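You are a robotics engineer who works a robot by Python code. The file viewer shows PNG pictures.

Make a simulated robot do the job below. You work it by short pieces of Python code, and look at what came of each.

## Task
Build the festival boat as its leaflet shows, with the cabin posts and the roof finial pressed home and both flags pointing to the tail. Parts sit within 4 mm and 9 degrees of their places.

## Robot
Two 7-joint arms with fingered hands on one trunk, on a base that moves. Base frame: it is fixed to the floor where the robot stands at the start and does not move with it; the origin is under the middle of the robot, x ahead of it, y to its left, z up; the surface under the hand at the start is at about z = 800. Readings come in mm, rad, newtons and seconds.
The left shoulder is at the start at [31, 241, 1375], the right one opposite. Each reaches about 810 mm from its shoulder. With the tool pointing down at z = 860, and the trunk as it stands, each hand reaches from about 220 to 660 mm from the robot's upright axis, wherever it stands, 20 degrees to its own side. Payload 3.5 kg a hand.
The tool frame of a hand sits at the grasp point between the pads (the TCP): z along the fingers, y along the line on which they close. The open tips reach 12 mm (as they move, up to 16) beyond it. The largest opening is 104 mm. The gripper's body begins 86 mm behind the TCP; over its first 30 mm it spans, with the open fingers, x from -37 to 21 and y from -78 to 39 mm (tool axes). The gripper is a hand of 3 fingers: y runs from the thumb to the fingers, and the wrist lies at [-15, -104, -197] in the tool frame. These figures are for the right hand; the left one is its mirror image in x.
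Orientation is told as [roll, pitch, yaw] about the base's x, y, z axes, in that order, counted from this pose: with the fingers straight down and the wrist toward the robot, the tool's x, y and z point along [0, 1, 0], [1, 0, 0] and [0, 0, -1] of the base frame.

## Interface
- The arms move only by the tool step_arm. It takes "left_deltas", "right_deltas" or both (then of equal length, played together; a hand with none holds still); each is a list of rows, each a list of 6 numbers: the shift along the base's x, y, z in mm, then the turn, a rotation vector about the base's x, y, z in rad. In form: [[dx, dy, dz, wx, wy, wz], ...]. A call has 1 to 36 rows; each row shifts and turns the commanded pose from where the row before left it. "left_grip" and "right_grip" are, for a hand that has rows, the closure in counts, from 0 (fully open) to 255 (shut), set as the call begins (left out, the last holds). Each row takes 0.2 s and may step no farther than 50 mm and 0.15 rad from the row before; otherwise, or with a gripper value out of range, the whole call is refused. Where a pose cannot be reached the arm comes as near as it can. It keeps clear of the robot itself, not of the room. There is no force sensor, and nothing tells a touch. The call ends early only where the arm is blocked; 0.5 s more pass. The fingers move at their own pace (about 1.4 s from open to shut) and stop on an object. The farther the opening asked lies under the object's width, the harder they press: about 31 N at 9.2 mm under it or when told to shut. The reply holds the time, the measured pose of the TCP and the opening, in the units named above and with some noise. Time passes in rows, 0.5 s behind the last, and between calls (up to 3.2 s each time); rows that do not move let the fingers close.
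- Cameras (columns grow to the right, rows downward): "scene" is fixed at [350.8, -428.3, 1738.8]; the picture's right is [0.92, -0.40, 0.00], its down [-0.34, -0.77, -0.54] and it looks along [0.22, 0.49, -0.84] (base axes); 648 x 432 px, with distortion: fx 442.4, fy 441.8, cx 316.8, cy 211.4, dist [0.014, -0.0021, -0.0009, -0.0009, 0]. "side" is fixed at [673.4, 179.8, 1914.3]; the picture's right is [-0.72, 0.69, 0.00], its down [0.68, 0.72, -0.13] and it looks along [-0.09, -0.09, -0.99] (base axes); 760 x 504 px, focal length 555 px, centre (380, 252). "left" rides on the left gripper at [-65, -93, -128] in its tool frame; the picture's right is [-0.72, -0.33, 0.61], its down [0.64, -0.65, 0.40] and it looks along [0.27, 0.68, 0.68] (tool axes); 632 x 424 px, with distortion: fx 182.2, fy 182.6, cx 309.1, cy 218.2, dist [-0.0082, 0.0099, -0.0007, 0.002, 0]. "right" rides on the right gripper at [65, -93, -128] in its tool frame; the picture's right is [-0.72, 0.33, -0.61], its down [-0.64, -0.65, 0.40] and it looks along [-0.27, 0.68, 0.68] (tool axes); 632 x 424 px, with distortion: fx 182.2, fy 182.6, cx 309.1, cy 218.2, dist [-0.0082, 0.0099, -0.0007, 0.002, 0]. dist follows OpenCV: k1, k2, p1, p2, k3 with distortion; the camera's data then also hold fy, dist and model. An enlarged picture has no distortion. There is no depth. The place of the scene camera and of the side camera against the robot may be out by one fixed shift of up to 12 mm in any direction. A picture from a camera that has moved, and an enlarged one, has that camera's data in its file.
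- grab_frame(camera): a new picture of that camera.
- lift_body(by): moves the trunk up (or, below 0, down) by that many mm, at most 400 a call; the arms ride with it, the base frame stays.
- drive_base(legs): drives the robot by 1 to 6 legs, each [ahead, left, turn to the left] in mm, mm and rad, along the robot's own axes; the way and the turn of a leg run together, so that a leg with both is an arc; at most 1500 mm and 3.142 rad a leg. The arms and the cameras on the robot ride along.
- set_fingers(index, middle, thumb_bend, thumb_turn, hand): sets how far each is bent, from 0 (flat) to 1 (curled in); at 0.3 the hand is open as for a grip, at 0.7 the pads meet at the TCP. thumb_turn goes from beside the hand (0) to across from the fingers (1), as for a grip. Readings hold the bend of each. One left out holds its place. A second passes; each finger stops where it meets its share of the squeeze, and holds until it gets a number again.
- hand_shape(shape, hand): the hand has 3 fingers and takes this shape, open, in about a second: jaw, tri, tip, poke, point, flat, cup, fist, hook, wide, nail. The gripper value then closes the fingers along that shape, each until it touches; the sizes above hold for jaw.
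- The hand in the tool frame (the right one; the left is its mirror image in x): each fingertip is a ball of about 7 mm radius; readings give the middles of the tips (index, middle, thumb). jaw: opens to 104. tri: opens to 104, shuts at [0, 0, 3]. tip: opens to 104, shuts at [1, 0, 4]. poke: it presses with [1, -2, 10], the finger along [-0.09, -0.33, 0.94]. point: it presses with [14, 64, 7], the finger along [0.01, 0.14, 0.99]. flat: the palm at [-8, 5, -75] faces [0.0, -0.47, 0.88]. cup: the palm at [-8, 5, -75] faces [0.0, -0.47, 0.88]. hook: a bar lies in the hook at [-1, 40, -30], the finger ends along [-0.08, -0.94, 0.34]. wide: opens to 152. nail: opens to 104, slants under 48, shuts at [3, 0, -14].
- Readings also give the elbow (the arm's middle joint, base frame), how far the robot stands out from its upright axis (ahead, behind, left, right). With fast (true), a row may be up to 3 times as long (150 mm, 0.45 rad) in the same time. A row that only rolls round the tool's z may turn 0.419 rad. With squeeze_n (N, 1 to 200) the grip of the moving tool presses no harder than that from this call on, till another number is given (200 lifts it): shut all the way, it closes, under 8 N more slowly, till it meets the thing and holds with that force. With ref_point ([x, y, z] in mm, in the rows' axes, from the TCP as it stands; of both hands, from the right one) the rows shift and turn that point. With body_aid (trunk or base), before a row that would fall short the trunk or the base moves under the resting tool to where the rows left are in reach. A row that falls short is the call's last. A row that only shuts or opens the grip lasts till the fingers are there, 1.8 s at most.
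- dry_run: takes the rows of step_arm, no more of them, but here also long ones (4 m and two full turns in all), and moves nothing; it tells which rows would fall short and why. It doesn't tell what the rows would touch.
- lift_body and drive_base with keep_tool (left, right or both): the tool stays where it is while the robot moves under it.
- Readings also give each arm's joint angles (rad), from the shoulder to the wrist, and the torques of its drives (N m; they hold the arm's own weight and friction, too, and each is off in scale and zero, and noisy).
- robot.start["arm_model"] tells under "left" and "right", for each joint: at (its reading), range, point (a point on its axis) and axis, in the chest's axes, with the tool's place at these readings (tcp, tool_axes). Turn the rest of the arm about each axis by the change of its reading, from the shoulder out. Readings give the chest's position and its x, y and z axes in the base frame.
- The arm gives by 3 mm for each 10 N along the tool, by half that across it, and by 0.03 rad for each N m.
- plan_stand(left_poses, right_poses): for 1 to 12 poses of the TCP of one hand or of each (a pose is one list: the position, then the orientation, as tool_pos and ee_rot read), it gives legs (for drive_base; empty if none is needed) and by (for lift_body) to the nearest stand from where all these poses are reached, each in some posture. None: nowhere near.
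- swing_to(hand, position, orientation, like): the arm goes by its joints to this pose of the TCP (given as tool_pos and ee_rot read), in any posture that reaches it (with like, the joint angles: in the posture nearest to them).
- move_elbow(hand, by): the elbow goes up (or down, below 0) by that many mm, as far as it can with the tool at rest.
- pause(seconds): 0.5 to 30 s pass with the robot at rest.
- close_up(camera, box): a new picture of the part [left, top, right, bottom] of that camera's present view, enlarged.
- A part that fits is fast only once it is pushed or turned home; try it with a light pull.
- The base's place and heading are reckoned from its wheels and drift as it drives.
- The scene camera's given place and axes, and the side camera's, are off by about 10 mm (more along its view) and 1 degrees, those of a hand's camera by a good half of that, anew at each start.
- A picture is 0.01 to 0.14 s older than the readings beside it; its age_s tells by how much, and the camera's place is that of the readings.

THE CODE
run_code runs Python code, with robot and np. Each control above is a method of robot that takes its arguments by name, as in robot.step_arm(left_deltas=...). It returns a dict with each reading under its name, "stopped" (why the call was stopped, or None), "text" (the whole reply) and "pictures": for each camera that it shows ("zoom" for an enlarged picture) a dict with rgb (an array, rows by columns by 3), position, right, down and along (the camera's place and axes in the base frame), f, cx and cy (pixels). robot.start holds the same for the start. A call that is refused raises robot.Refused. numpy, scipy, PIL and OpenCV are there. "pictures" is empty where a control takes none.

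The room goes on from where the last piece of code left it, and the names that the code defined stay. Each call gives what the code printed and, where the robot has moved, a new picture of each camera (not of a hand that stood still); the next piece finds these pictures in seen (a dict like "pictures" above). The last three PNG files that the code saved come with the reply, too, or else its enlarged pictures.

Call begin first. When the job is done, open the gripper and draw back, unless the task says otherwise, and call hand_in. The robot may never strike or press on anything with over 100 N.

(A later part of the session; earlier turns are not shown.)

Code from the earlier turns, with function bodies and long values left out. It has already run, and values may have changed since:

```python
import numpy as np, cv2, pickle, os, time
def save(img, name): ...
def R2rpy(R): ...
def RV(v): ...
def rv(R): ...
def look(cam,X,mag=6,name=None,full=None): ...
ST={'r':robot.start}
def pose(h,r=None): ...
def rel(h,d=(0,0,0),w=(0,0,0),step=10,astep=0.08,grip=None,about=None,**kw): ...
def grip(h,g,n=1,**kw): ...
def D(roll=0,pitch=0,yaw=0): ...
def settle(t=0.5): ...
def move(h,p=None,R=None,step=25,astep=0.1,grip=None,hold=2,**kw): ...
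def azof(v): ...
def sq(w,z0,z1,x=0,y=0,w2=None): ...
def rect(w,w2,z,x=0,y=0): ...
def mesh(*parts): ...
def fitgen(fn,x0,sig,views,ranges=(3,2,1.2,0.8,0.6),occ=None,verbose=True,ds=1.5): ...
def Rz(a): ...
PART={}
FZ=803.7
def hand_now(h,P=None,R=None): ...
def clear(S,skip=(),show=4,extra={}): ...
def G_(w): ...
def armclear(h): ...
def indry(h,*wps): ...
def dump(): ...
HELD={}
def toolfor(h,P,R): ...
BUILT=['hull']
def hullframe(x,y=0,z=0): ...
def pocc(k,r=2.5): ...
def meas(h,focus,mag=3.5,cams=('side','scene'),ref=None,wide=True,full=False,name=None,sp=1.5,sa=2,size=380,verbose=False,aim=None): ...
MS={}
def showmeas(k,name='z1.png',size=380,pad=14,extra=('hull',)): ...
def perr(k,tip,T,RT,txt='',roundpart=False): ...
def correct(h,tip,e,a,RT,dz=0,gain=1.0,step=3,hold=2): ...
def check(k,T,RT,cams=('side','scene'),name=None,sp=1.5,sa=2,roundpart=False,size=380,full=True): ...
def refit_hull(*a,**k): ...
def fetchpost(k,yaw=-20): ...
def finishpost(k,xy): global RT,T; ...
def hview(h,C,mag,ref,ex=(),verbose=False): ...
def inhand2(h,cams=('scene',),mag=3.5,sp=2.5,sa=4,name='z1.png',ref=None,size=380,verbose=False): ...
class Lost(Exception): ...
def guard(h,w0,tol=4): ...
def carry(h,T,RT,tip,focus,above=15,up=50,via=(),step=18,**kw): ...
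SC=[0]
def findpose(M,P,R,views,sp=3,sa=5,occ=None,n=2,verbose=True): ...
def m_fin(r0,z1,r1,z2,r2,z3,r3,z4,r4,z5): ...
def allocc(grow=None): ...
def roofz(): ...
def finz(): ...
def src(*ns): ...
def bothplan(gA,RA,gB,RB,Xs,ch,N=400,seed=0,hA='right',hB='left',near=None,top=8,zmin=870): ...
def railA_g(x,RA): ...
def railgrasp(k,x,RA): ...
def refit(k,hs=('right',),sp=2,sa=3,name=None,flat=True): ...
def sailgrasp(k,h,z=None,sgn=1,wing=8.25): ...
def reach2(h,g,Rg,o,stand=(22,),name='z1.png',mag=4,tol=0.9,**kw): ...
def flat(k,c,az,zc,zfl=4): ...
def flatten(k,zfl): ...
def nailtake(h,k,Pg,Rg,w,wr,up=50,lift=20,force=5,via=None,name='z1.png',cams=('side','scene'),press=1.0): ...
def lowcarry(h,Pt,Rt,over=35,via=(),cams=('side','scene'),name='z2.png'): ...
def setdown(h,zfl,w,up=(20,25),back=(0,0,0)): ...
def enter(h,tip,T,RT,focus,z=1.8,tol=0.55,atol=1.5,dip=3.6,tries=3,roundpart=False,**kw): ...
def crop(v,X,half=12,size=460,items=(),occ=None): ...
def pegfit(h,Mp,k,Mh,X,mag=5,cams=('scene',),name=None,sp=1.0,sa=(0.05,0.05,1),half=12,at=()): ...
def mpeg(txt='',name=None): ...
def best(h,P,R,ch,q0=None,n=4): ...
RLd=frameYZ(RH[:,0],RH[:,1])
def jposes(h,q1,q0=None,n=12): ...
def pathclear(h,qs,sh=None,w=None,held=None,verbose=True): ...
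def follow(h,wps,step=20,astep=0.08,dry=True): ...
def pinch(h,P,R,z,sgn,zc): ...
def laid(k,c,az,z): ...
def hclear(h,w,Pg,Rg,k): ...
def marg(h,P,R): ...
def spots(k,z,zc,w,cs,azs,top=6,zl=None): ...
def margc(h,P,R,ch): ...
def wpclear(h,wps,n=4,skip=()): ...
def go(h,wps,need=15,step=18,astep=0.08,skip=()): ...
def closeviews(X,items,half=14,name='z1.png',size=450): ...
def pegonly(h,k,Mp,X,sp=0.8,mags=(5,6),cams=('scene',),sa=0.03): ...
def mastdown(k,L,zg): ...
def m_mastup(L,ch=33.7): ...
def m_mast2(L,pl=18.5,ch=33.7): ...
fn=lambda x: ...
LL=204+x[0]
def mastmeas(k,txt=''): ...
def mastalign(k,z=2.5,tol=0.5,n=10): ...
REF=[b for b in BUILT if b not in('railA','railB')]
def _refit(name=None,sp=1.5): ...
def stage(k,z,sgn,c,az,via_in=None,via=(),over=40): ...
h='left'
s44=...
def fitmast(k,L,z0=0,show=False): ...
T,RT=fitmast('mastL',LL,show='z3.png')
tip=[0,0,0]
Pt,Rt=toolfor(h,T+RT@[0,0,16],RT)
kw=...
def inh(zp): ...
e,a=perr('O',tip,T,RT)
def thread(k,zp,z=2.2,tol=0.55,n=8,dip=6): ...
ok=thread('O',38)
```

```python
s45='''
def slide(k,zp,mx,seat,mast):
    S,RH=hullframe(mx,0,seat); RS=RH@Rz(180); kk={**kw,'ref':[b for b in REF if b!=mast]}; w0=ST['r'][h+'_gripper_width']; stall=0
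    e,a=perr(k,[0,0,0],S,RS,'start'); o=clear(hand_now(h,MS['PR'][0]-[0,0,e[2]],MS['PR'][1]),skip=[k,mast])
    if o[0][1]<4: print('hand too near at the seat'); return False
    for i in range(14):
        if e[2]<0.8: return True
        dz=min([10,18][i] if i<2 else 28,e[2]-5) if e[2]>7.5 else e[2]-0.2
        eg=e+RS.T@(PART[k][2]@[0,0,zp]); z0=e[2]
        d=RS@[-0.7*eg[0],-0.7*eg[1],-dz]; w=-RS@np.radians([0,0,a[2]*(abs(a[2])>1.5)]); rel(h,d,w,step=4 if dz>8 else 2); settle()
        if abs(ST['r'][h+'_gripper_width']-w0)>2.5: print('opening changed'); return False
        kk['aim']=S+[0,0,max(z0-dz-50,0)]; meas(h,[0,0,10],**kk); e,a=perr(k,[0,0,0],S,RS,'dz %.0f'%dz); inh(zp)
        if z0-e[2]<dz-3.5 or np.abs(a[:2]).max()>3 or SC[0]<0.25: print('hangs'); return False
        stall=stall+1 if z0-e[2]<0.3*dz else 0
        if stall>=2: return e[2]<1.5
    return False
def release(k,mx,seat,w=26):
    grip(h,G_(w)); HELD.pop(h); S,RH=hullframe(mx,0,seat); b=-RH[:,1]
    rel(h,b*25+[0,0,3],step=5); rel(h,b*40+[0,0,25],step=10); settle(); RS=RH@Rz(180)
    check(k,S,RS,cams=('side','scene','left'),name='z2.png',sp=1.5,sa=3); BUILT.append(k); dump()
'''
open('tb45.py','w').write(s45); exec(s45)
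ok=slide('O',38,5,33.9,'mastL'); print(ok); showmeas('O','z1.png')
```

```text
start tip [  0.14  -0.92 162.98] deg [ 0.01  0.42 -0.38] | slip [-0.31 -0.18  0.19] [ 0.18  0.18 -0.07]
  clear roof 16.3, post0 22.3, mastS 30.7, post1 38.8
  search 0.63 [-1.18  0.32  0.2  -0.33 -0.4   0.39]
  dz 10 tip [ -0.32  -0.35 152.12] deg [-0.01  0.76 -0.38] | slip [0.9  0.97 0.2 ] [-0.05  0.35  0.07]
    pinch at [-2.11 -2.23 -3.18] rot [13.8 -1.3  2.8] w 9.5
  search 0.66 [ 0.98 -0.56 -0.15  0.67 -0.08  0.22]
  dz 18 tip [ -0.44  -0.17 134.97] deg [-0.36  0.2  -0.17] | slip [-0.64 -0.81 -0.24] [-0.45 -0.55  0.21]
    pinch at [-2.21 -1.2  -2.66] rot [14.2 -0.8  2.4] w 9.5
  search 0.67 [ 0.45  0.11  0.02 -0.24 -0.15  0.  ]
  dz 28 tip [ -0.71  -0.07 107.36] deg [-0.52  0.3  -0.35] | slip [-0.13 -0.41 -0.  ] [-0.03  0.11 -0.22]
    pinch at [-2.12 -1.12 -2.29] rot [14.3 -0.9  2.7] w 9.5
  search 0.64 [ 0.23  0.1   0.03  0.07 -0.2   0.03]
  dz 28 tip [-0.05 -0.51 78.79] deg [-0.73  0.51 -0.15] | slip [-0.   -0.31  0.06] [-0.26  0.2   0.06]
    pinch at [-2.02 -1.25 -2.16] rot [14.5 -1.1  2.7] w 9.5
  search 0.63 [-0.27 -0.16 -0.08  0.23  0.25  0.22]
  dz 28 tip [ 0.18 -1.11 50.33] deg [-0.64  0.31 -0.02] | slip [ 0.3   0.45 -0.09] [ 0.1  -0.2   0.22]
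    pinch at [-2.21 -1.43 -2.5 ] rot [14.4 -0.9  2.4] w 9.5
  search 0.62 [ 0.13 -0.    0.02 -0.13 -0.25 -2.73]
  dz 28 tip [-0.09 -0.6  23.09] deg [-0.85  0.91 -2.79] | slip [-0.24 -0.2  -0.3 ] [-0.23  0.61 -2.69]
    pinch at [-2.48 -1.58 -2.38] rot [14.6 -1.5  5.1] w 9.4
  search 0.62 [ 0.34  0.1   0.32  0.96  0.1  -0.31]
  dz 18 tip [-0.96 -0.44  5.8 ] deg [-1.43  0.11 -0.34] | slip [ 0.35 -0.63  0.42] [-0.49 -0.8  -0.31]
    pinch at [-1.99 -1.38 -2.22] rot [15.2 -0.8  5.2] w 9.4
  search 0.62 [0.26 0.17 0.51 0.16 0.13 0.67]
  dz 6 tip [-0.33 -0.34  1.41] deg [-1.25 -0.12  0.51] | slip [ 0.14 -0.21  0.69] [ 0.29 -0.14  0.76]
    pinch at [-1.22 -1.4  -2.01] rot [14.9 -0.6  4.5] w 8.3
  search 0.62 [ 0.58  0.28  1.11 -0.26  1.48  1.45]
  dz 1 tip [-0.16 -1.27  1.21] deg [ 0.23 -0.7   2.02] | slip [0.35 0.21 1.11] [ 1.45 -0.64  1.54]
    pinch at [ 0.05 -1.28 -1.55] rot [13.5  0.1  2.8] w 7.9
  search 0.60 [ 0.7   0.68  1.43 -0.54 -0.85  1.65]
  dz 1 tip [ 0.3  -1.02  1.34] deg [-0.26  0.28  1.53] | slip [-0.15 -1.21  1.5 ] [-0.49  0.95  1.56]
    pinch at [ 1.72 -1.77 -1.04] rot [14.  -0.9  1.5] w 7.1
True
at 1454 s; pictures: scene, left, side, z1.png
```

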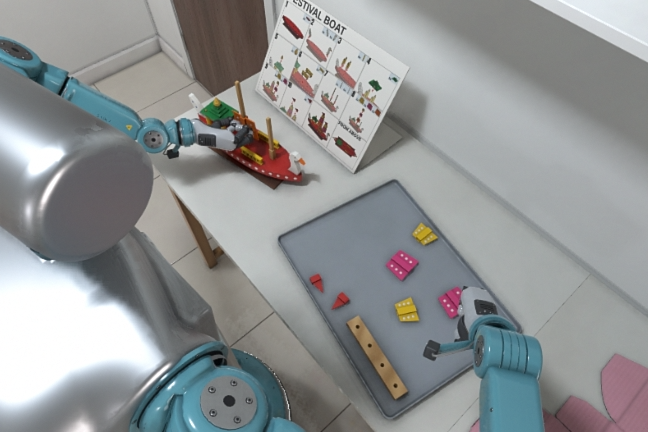

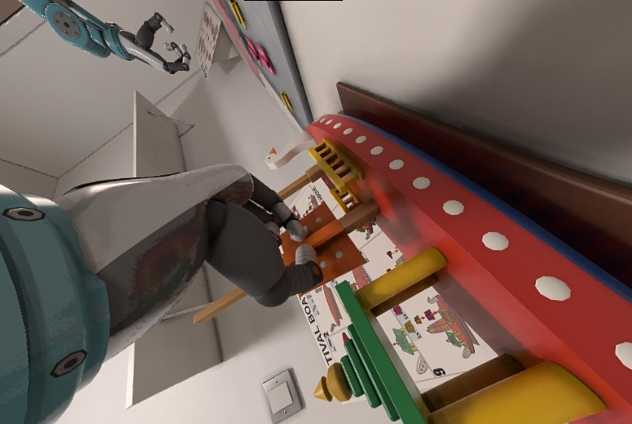

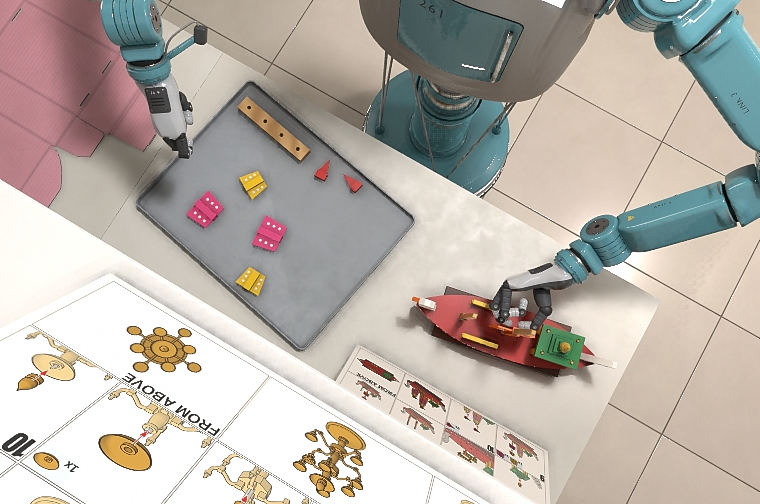

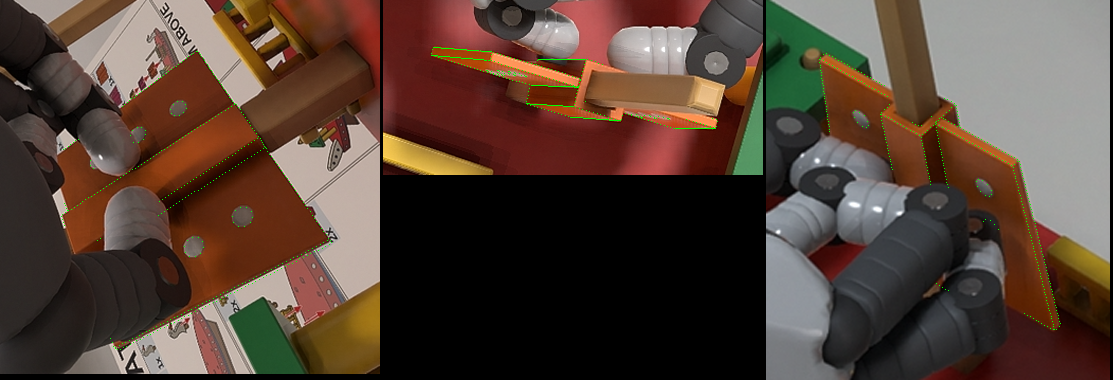

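```python
release('O',5,35); refit_hull(); REF=[b for b in BUILT if b not in('railA','railB')]
o=spots('PB',25,FZ+15.25,24,[(x,y) for x in(580,600) for y in(0,20)],(45,60,75,90),zl=30,top=3)
M,P,R=PART['PB']; Pg,Rg=pinch('left',P,R,30,-1,FZ+15.25); print('left direct',azof(Rg[:,1]),marg('left',Pg,Rg))
```

```text
fit side 535/640, scene 539/642, left 480/567
  moved [-0.01 -0.   -0.04 -0.07 -0.04  0.01] sd [0.06 0.06 0.1  0.17 0.15 0.14]
  O origin tip [ 0.69 -0.98 -0.27] deg [-0.33  0.03  0.89] | slip
  hull moved [-0.01 -0.04  0.01] deg 0.00
  right pick 1 yaw 22 marg 0.91 clear 24.7
  right pick -1 yaw -158 marg -1.00 clear 27.5
   ((600, 20), 90, 1, 45, 49, 60, np.float64(0.62), np.float64(0.4))
   ((600, 0), 90, 1, 45, 51, 43, np.float64(0.57), np.float64(0.39))
   ((580, 20), 90, 1, 42, 47, 47, np.float64(0.66), np.float64(0.35))
left direct 21.878342328727797 -1
at 1459 s; pictures: scene, left, side, z2.png
```

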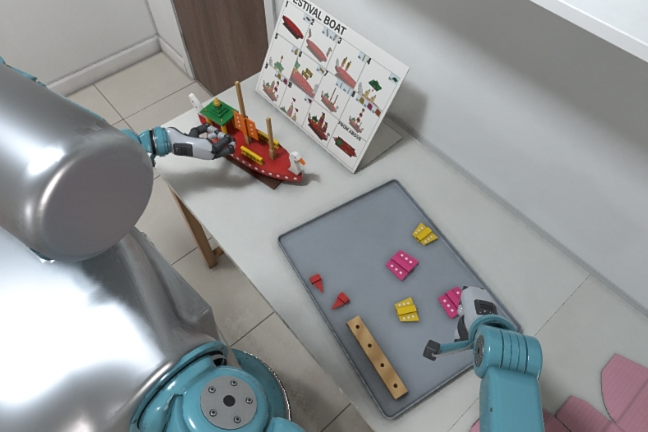

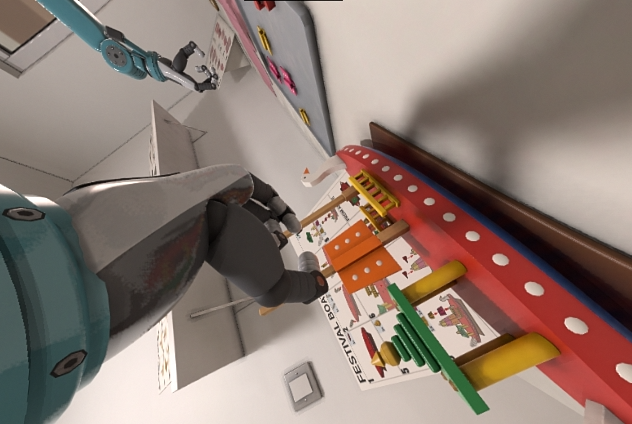

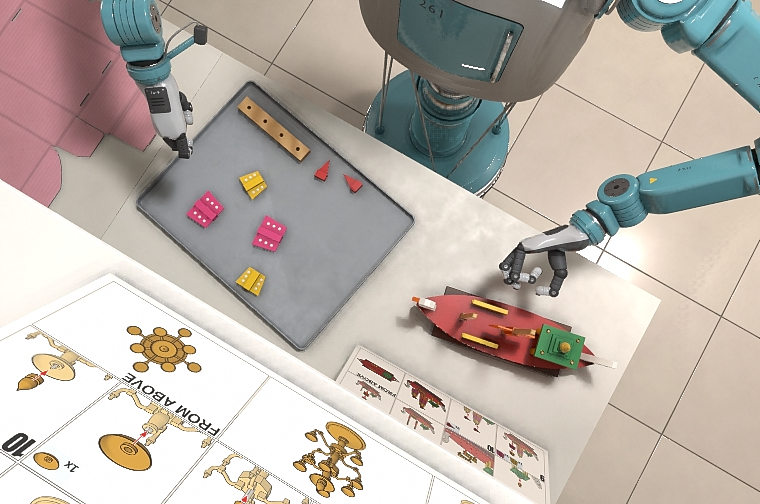

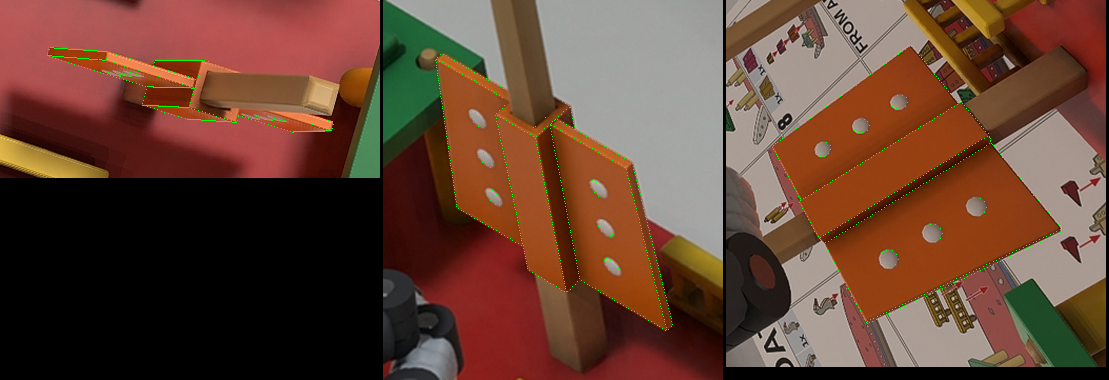

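```python
s46='''
def leftpick(k,zp,first=None):
    h='left'; move('right',[690,-300,960],D(0,0,50)); armclear('right')
    M,P,R=PART[k]; Pg,Rg=pinch(h,P,R,zp,-1,FZ+15.25); yaw=azof(Rg[:,1]); p,r=pose(h)
    if not go(h,[(first or [460,270,max(p[2],1000)],RLd),([535,120,995],D(55,0,-55)),([575,50,925],D(10,0,(yaw-45)/2))],step=25,astep=0.1): return False
    o=nailtake(h,k,Pg,Rg,24,(7,13),up=55,lift=14,name=None,cams=('side','scene','right'),press=1.0,force=6)
    if not o: return False
    inh(zp)
    if (HELD[h][1]+HELD[h][2]@[0,0,zp])[2]>-2.8: print('shallow'); return False
    if not go(h,[(pose(h)[0]+[0,0,25],pose(h)[1]),([610,10,885],D(30,0,(yaw-58)/2)),([625,20,915],D(60,0,-55)),([640,30,928],RLd)],astep=0.09): return False
    settle(); o=inhand2(h,cams=('side','scene','right'),mag=4,name='z1.png',sa=7); inh(zp); return True
def tomast(k,zp,mast,L,z0):
    global T,RT,tip,kw
    T,RT=fitmast(mast,L,z0); tip=[0,0,0]; RT=RT@Rz(-0.7*np.degrees(rv((hullframe(0)[1]@Rz(180)).T@RT))[2])
    Pt,Rt=toolfor(h,T+RT@[0,0,16],RT); zt=max(Pt[2]+12,1040); b=-hullframe(0)[1][:,1]
    if not go(h,[([610,50,min(zt,1030)],RLd),(np.r_[(Pt+b*75)[:2]*0.6+np.array([560,120])*0.4,zt],Rt),(np.r_[(Pt+b*50)[:2],zt],Rt),(Pt+[0,0,12],Rt),(Pt,Rt)],need=12): return False
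    settle(); kw=dict(mag=3,ref=REF,sp=1.5,sa=2.5,full=True,aim=T-[0,0,50]); meas(h,[0,0,5],**{**kw,'sa':5,'sp':2.5}); e,a=perr(k,tip,T,RT); inh(zp)
    if SC[0]<0.3: return False
    correct(h,tip,e,a,RT,dz=7-e[2]); meas(h,[0,0,5],**kw); inh(zp); return True
'''
open('tb46.py','w').write(s46); exec(s46)
s=open('tb45.py').read().replace("S,RH=hullframe(mx,0,seat); RS=RH@Rz(180); kk=","S=PART[mast][1]+PART[mast][2]@[0,0,seat]; RS=hullframe(0)[1]@Rz(180); kk=").replace("if e[2]<0.8: return True","if e[2]<1.3: return True").replace("else e[2]-0.2","else e[2]-0.7").replace("if stall>=2: return e[2]<1.5","if stall>=1: return e[2]<2")
open('tb47.py','w').write(s); exec(s)
ok=stage('PB',25,1,(592,15),90,via=[((650,-40,845),10)])
h='left'
if ok: print(leftpick('PB',31))
```

```text
clear PB -0.6, table 11.7, YB 24.7, YA 52.4
  arm right rack 194, YA 195 q [ 1.06  0.73 -1.33  1.74  0.52 -1.13  1.13] marg 0.78
move off by [-0.81 -0.99  2.54] deg 0.3
    err [ -0.57  -0.72 -23.89] deg [ 0.15 -0.24 -0.23]
    err [ 0.08  1.39 -3.86] deg [-0.42  0.09  0.16]
  arm right rack 143, YA 143 q [ 0.99  0.68 -1.37  1.6   0.43 -1.02  1.17] marg 0.91
    err [ 0.26  0.1  -2.76] deg [-0.36  0.07  0.22]
  right w 10.1 [[3.3, 11.3, -14.0], [-6.9, -2.6, -54.9], [1.1, -13.9, -15.0]]
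  right w 9.4 [[3.3, 11.3, -13.5], [-7.4, -2.9, -55.8], [1.1, -13.9, -15.0]]
  search 0.60 [-0.67 -0.49 -1.38 -2.83  0.97 -0.79]
  fit right 203/280, side 163/221
  moved [ 0.01  0.   -0.03  0.06  0.01  0.03] sd [0.16 0.12 0.29 0.81 0.5  0.39]
  in hand [-22.91  -1.46  -5.03] change [-0.41 -0.86  0.72] [ 1.93 -2.02  0.5 ] tool-read [-0.97 -0.46 -0.43]
[[ 0.01  0.04  1.  ]
 [-1.    0.03  0.01]
 [-0.03 -1.    0.04]]
  clear table 13.4, flagB 55.0, rim 63.8, flagA 107.8
move off by [ 0.16  0.37 -2.95] deg 0.4
move off by [ 0.07 -2.32  1.92] deg 0.2
  arm right flagB 146, rim 147 q [ 0.92  0.25 -1.43  1.65  0.16 -1.63  1.71] marg 0.38
  search 0.57 [-1.19  0.68  1.16  0.13 -2.26 -0.83]
  fit right 202/292, side 151/211, scene 97/153
  moved [-0.01 -0.01  0.06 -0.18  0.07 -0.03] sd [0.13 0.11 0.25 0.74 0.54 0.3 ]
  in hand [-22.14  -3.05  -6.74] change [ 0.77 -1.59 -1.71] [-1.68 -0.6   0.81] tool-read [-0.23 -0.45 -2.46]
  above target [-1.83 -2.16  9.26]
  search 0.76 [0.57 0.77 0.29 0.4  1.52 0.31]
  refit PB [590.97 -11.36 810.9 ] moved [ 0.8   0.79 -0.15] [0.78 1.45 0.46] up-az 89.7
  arm right rack 291, rim 294 q [ 1.11  1.48 -1.24  1.99  1.41 -0.73  0.04] marg 0.52
   to [ 460.  270. 1000.] 71 hand-O
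   to [535. 120. 995.] 90 hand-mastS
   to [575.  50. 925.] 113 hand-PB
  arm left mastL 144, mastS 170 q [ 1.36  0.41 -1.59  1.89  0.68 -1.16  0.79] marg 0.63
  clear PB -0.4, table 11.7, rim 53.3, flagB 61.4
  arm left mastL 145, mastS 152 q [ 1.16  0.27 -1.56  1.68  0.48 -1.22  1.17] marg 0.67
    err [ -0.55  -1.45 -22.41] deg [ 0.   -0.34  0.01]
    err [ 0.96  0.61 -5.07] deg [-0.13  0.11 -0.  ]
  arm left rim 144, mastS 148 q [ 1.08  0.24 -1.58  1.56  0.39 -1.1   1.17] marg 0.64
    err [-0.81  1.16 -2.7 ] deg [-0.24  0.12 -0.02]
  left w 9.7 [[-3.1, 11.0, -14.6], [8.7, -4.0, -56.9], [-2.6, -14.4, -14.8]]
  left w 9.6 [[-2.5, 11.6, -13.6], [8.0, -2.1, -58.6], [-2.6, -14.4, -14.8]]
  search 0.60 [ 0.07  0.73 -2.96  2.44  1.35  0.42]
  fit left 250/321, scene 101/301, right 200/303
  moved [ 0.02  0.   -0.04 -0.07  0.08 -0.01] sd [0.12 0.13 0.22 0.58 0.46 0.31]
  in hand [-32.33  -0.32  -1.71] change [0.87 0.28 4.04] [ 1.91  2.48 -0.13] tool-read [0.11 0.24 0.23]
[[-0.   -0.04  1.  ]
 [-1.    0.03 -0.  ]
 [-0.03 -1.   -0.04]]
    pinch at [-1.36 -0.36 -3.05] rot [ 2.5 -0.1 -1.9] w 9.6
   to [591.  23. 843.] 19 part-table
   to [610.  10. 885.] 45 part-table
   to [625.  20. 915.] 73 part-table
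   to [640.  30. 928.] 20 hand-rim
  arm left table 95, rim 97 q [ 1.21  0.22 -2.05  1.65 -0.77 -1.2   0.52] marg 0.51
  search 0.60 [-0.9   0.37 -0.1   0.49 -1.9  -3.37]
  fit left 241/328, side 357/428, scene 168/226, right 109/238
  moved [-0.  0.  0.  0.  0.  0.] sd [0.08 0.1  0.11 0.23 0.21 0.22]
  in hand [-32.41  -0.99  -1.54] change [-0.07 -0.67  0.18] [-3.37  2.   -0.22] tool-read [-1.47 -0.11 -1.43]
    pinch at [-1.5  -1.26 -3.95] rot [ 4.5 -0.5  1.5] w 9.6
True
at 1508 s; pictures: scene, left, side, z2.png, z3.png, z1.png
```

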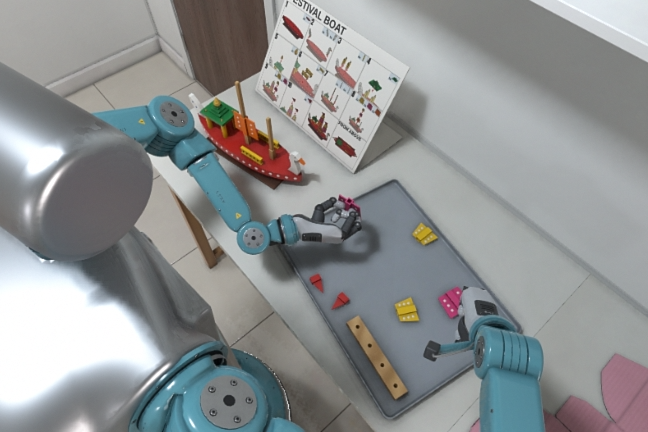

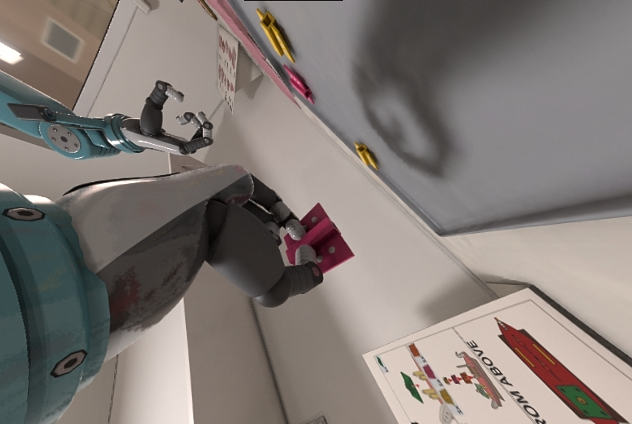

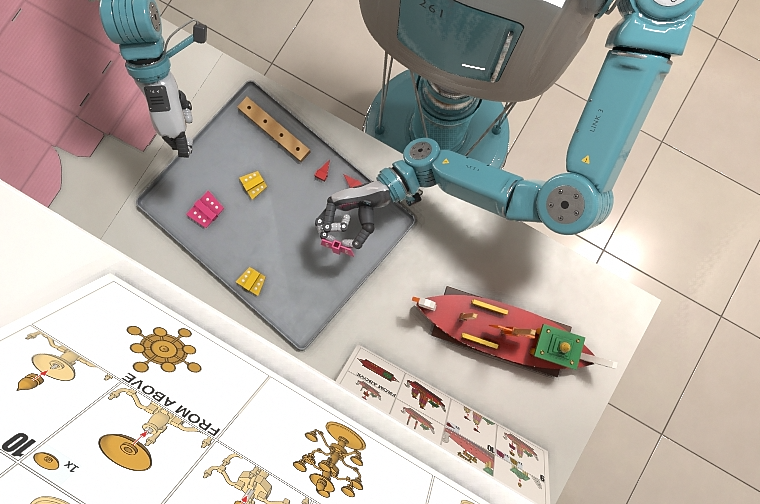

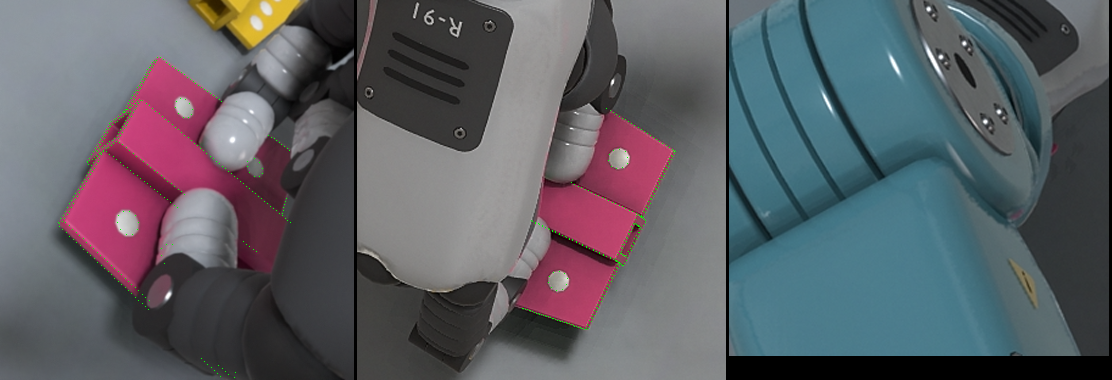

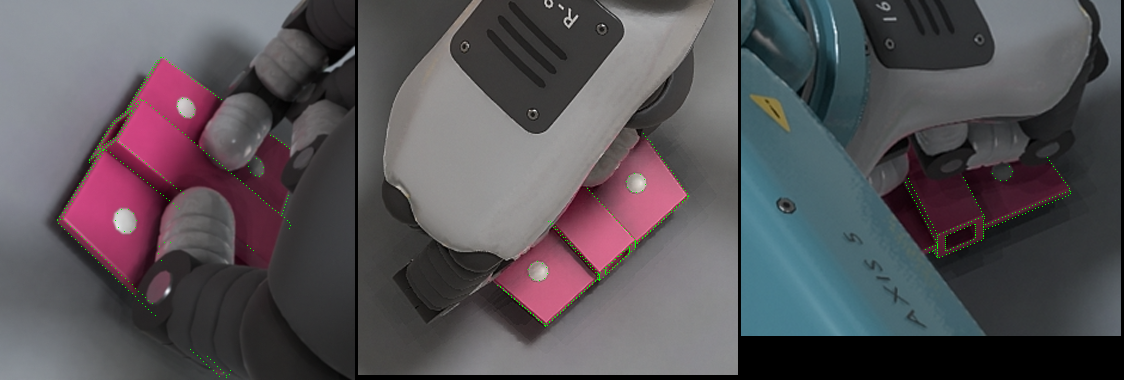

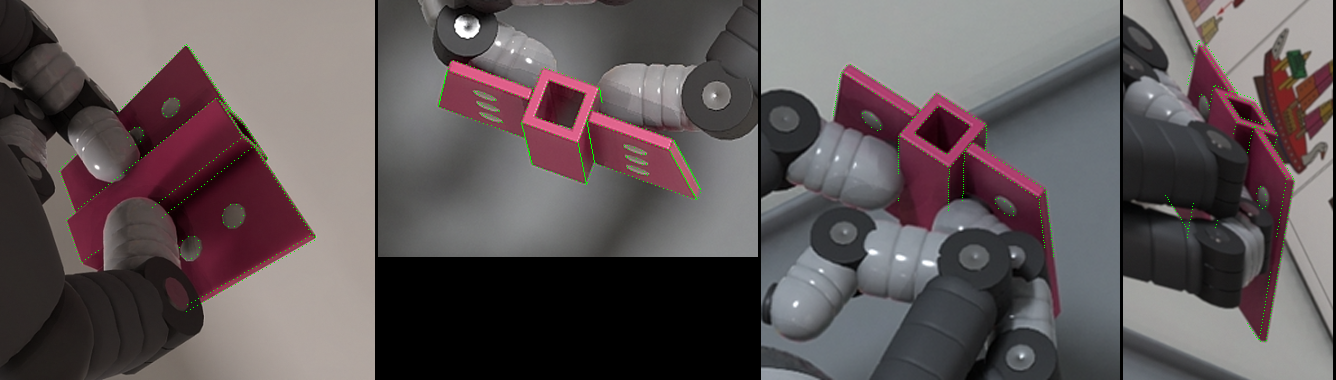

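```python
ok=tomast('PB',31,'mastL',LL,97); print(ok)
if ok: ok=thread('PB',31); print(ok)
closeviews(T+[0,0,2],[PART['PB'],PART['mastL']],half=22)
```

```text
mastL top moved [-0.07  0.08 -0.  ] lean/yaw [ 0.29 -0.08  0.08]
   to [ 610.   50. 1030.] 47 hand-rim
   to [ 494.  239. 1113.] 94 part-mastL
   to [ 472.  331. 1113.] 53 part-mastL
   to [ 516.  354. 1113.] 29 part-mastL
   to [ 516.  354. 1101.] 17 part-mastL
left hand would fall short: row 13, 14 (row 13: joint 4 at its end (1 is at the shoulder); short by 19.0 mm and 0.0 rad; another posture of the arm reaches the last pose; with body_aid the robot looks for a place from which the rows are in reach)
left fingertips at the last pose, as now bent (base frame): [[509.0, 334.0, 1099.0], [465.0, 324.0, 1114.0], [495.0, 355.0, 1099.0]]
False
at 1508 s; pictures: scene, side, z1.png
```

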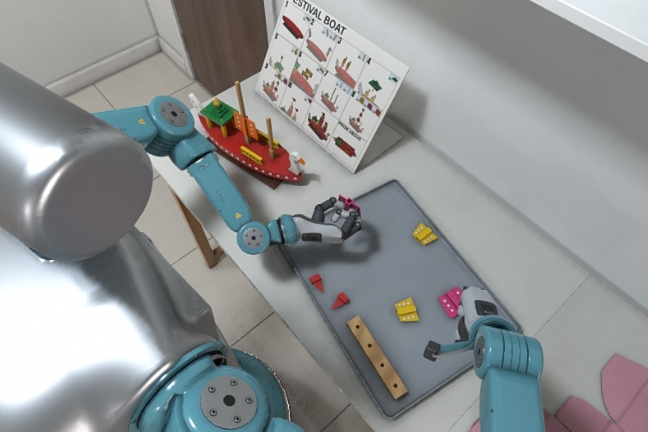

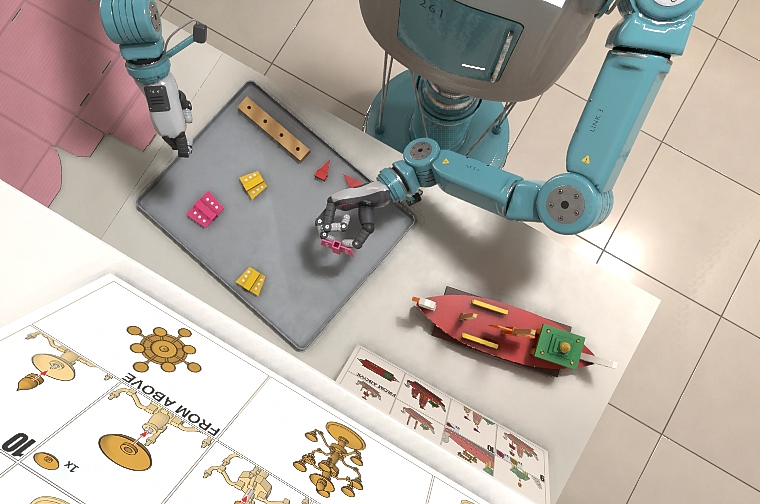

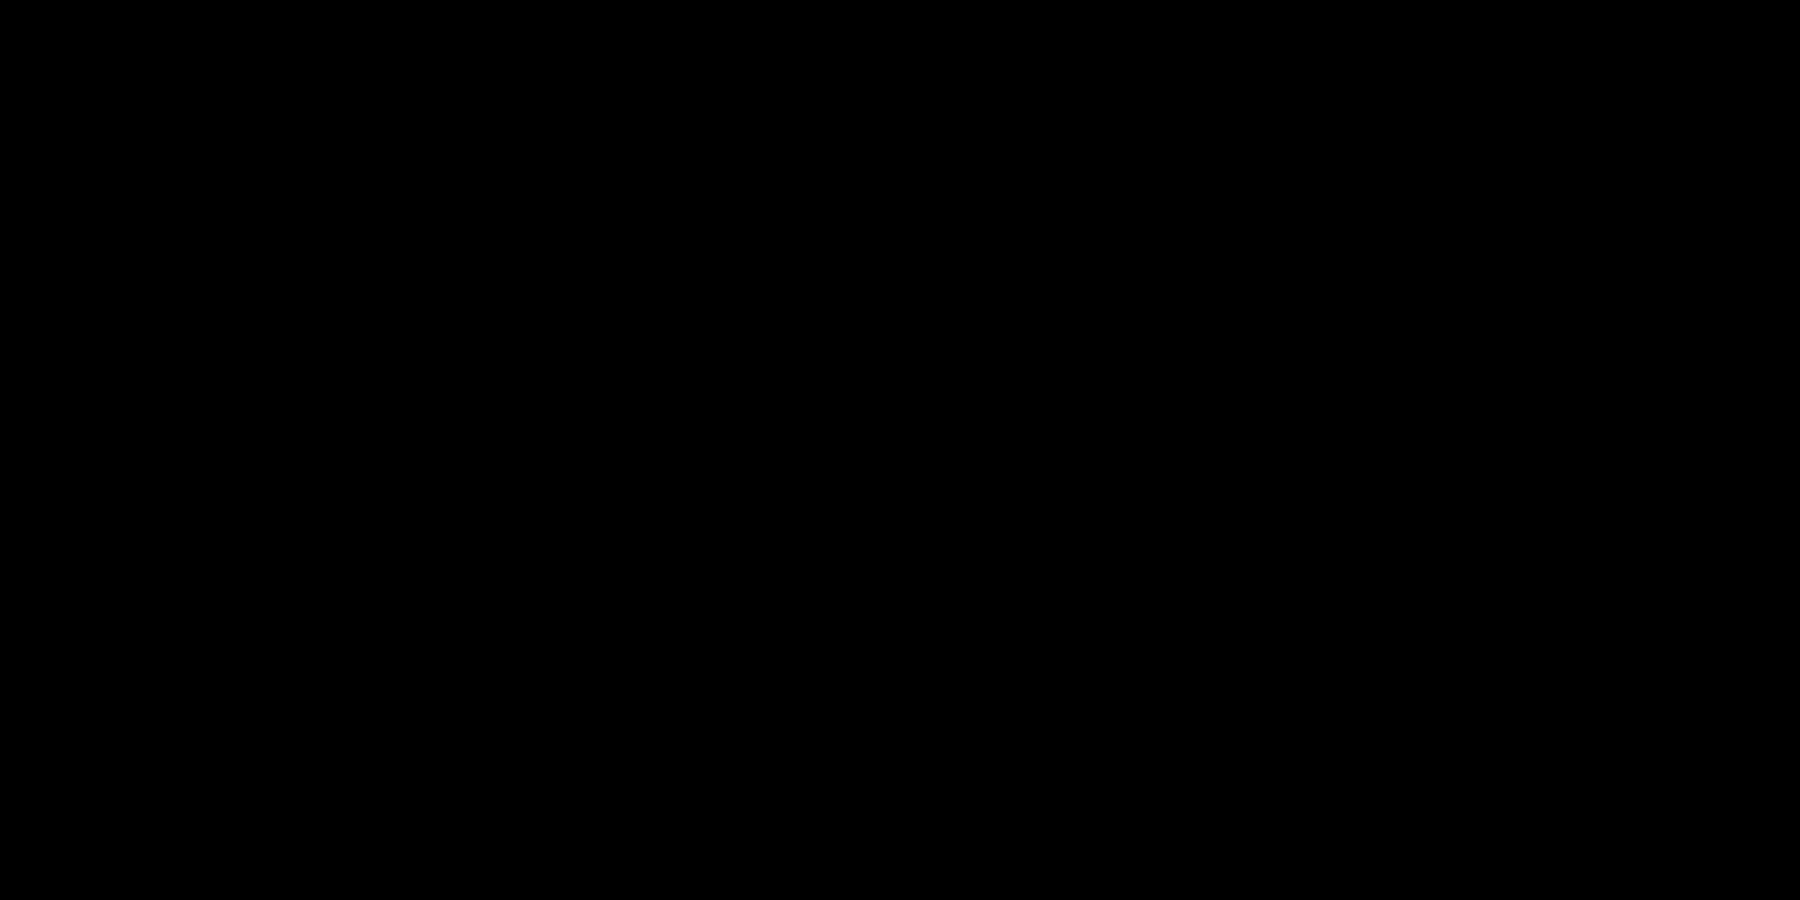

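```python
s=open('tb46.py').read().replace("(np.r_[(Pt+b*75)[:2]*0.6+np.array([560,120])*0.4,zt],Rt),(np.r_[(Pt+b*50)[:2],zt],Rt),","([540,190,zt],Rt),(np.r_[Pt[:2],zt+0.01],Rt),").replace("([610,50,min(zt,1030)],RLd)","([620,50,min(zt,1035)],RLd)")
open('tb48.py','w').write(s); exec(s)
ok=tomast('PB',31,'mastL',LL,97); print(ok)
if ok:
    ok=thread('PB',31); print(ok); closeviews(T+[0,0,2],[PART['PB'],PART['mastL']],half=22)
```

```text
mastL top moved [-0.01 -0.02  0.  ] lean/yaw [ 0.29 -0.08  0.38]
   to [ 620.   50. 1035.] 48 hand-rim
   to [ 540.  190. 1113.] 110 part-mastS
   to [ 516.  354. 1113.] 29 part-mastL
   to [ 516.  354. 1113.] 29 part-mastL
   to [ 516.  354. 1101.] 17 part-mastL
  arm left mastL 180, fin 213 q [ 1.59  1.5  -1.87  2.21 -0.98 -0.33  0.83] marg 0.31
  search 0.66 [ 1.54  0.67  0.4   2.38 -4.56 -2.51]
   tip [ 0.28 -2.3  16.35] deg [-5.63  0.55 -2.65] | slip [-0.31 -4.09  0.28] [-5.46  0.53 -2.72]
    pinch at [-0.88 -1.09 -2.91] rot [ 9.8 -1.3  4.2] w 9.5
  search 0.68 [ 0.37  0.31 -0.08  0.7  -0.66 -0.52]
    pinch at [-0.72 -1.02 -2.53] rot [10.8 -1.4  4.6] w 9.5
True
  s tip [-0.34 -0.73  5.75] deg [-0.95  0.13 -0.46] | slip [-0.05 -0.96  0.08] [-1.02  0.01 -0.4 ]
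  search 0.68 [-0.56  0.11 -0.21  0.38  0.23 -0.1 ]
  0 tip [0.75 0.19 1.76] deg [-0.94 -0.13 -0.5 ] | slip [ 0.42  0.4  -0.15] [-0.08 -0.32 -0.06]
  search 0.60 [ 0.18  0.32 -0.13  3.08  1.06  7.4 ]
  1 tip [ 2.46 -0.2   1.74] deg [-1.42 -3.46  7.23] | slip [ 1.72 -0.58 -0.17] [-0.44 -3.36  7.71]
  search 0.65 [ 0.67  0.02  0.43 -0.97 -2.45 -3.69]
  2 tip [-1.88 -1.19  2.54] deg [-2.28  1.73 -2.51] | slip [-1.48 -1.58  0.53] [-1.95  2.54 -3.6 ]
  search 0.66 [-0.37  0.29 -0.1   0.53 -0.24 -2.13]
  3 tip [ 1.3  -0.93  2.88] deg [-0.75  0.07 -2.86] | slip [ 0.69 -0.03 -0.38] [-0.6  -0.35 -2.21]
  search 0.65 [ 0.69 -0.06  0.38  0.16 -0.18 -0.19]
  4 tip [-0.5  -0.29  3.41] deg [-1.37  0.47 -0.32] | slip [-0.64 -0.83  0.33] [-0.45  0.34 -0.2 ]
  search 0.66 [-0.81  0.2   0.    0.06  0.14 -0.14]
  dip tip [-0.79 -1.06 -6.05] deg [-1.07  0.45 -0.75] | slip [0.54 0.74 0.08] [ 0.15  0.02 -0.37]
    pinch at [-0.39 -1.7  -2.68] rot [14.3 -0.2  3.2] w 8.6
True
at 1523 s; pictures: scene, left, side, z1.png
```

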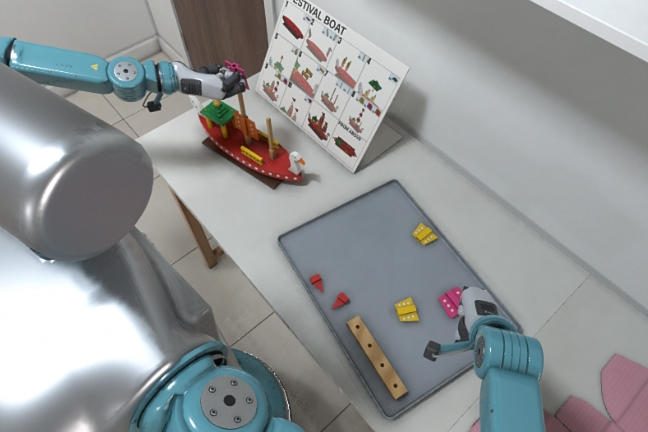

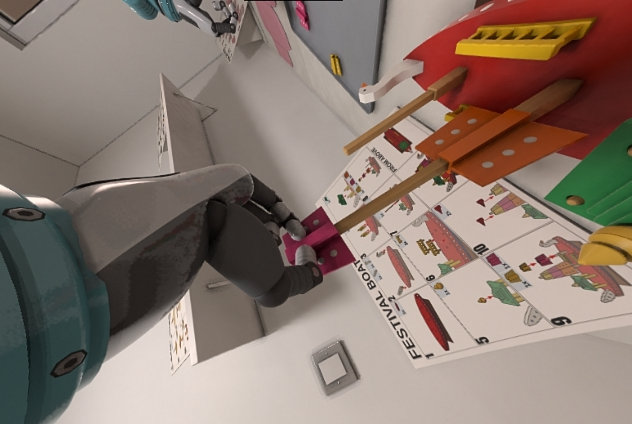

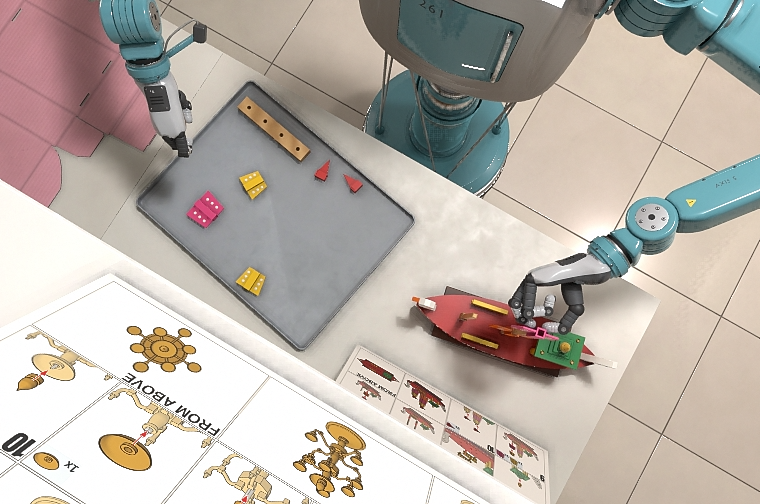

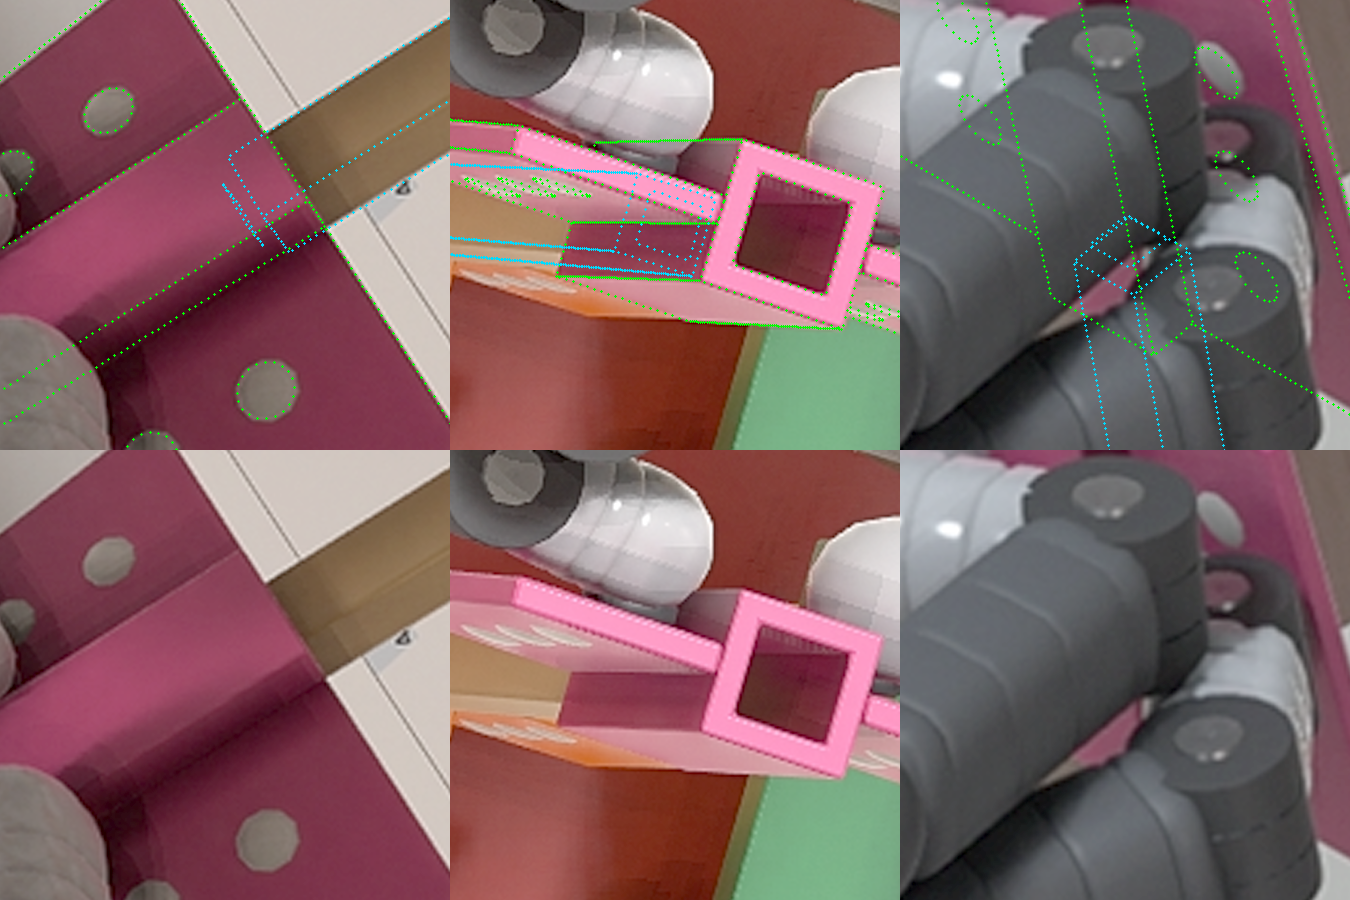

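```python
ok=slide('PB',31,5,95,'mastL'); print(ok); showmeas('PB','z1.png')
if ok: release('PB',5,95); refit_hull(); REF=[b for b in BUILT if b not in('railA','railB')]
```

```text
start tip [ -0.92  -1.58 102.07] deg [-0.78  0.37 -0.64] | slip [0.54 0.74 0.08] [ 0.15  0.02 -0.37]
  clear O 24.9, mastS 29.1, fin 55.8, roof 63.3
  search 0.64 [ 0.41 -0.21 -0.14  0.62  0.21  0.42]
  dz 10 tip [-0.79  0.15 91.76] deg [-1.09  0.14 -0.57] | slip [-0.36 -0.38 -0.11] [-0.23 -0.36  0.23]
    pinch at [-0.45 -1.13 -2.43] rot [14.5  0.1  2.9] w 8.6
  search 0.65 [-0.46  0.27  0.03  0.03 -0.32  0.06]
  dz 18 tip [ 0.2   0.42 73.6 ] deg [-1.24 -0.02 -0.57] | slip [ 0.59  0.2  -0.07] [-0.24 -0.06 -0.1 ]
    pinch at [-0.59 -1.7  -2.7 ] rot [14.7  0.2  3. ] w 8.6
  search 0.64 [ 0.27 -0.    0.18 -0.26  0.15  0.08]
  dz 28 tip [ 0.15 -0.35 46.  ] deg [-0.99  0.22 -0.76] | slip [-0.16 -0.07  0.09] [ 0.26  0.23 -0.16]
    pinch at [-0.45 -1.66 -2.52] rot [14.5 -0.1  3.2] w 8.6
  search 0.63 [0.07 0.08 0.04 0.07 0.18 0.09]
  dz 28 tip [ 0.16 -0.98 17.8 ] deg [-0.92  0.44 -0.67] | slip [-0.01  0.03  0.09] [0.12 0.19 0.08]
    pinch at [-0.35 -1.75 -2.5 ] rot [14.3 -0.2  3.1] w 8.6
  search 0.62 [-0.1  -0.01 -0.01 -0.02  0.09  0.01]
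  dz 13 tip [ 0.1  -0.34  4.59] deg [-1.06  0.09 -0.63] | slip [ 0.41  0.12 -0.11] [-0.05 -0.31  0.05]
    pinch at [-0.49 -2.   -2.61] rot [14.4  0.1  3. ] w 8.6
  search 0.62 [ 0.34 -0.21 -0.11 -0.14  0.05 -0.13]
  dz 4 tip [-0.24 -0.88  0.91] deg [-0.82  0.13 -0.63] | slip [-0.13 -0.02 -0.  ] [ 0.14  0.01 -0.  ]
    pinch at [-0.47 -1.87 -2.52] rot [14.3  0.1  3. ] w 8.6
True
  fit side 473/531, scene 375/547, left 343/468
  moved [-0.01  0.    0.   -0.01 -0.02 -0.01] sd [0.07 0.08 0.11 0.2  0.19 0.19]
  PB origin tip [-0.19 -0.91 -0.22] deg [-0.45  0.02 -0.23] | slip
  hull moved [ 0.01 -0.01  0.01] deg -0.00
at 1539 s; pictures: scene, left, side, z1.png, z2.png
```

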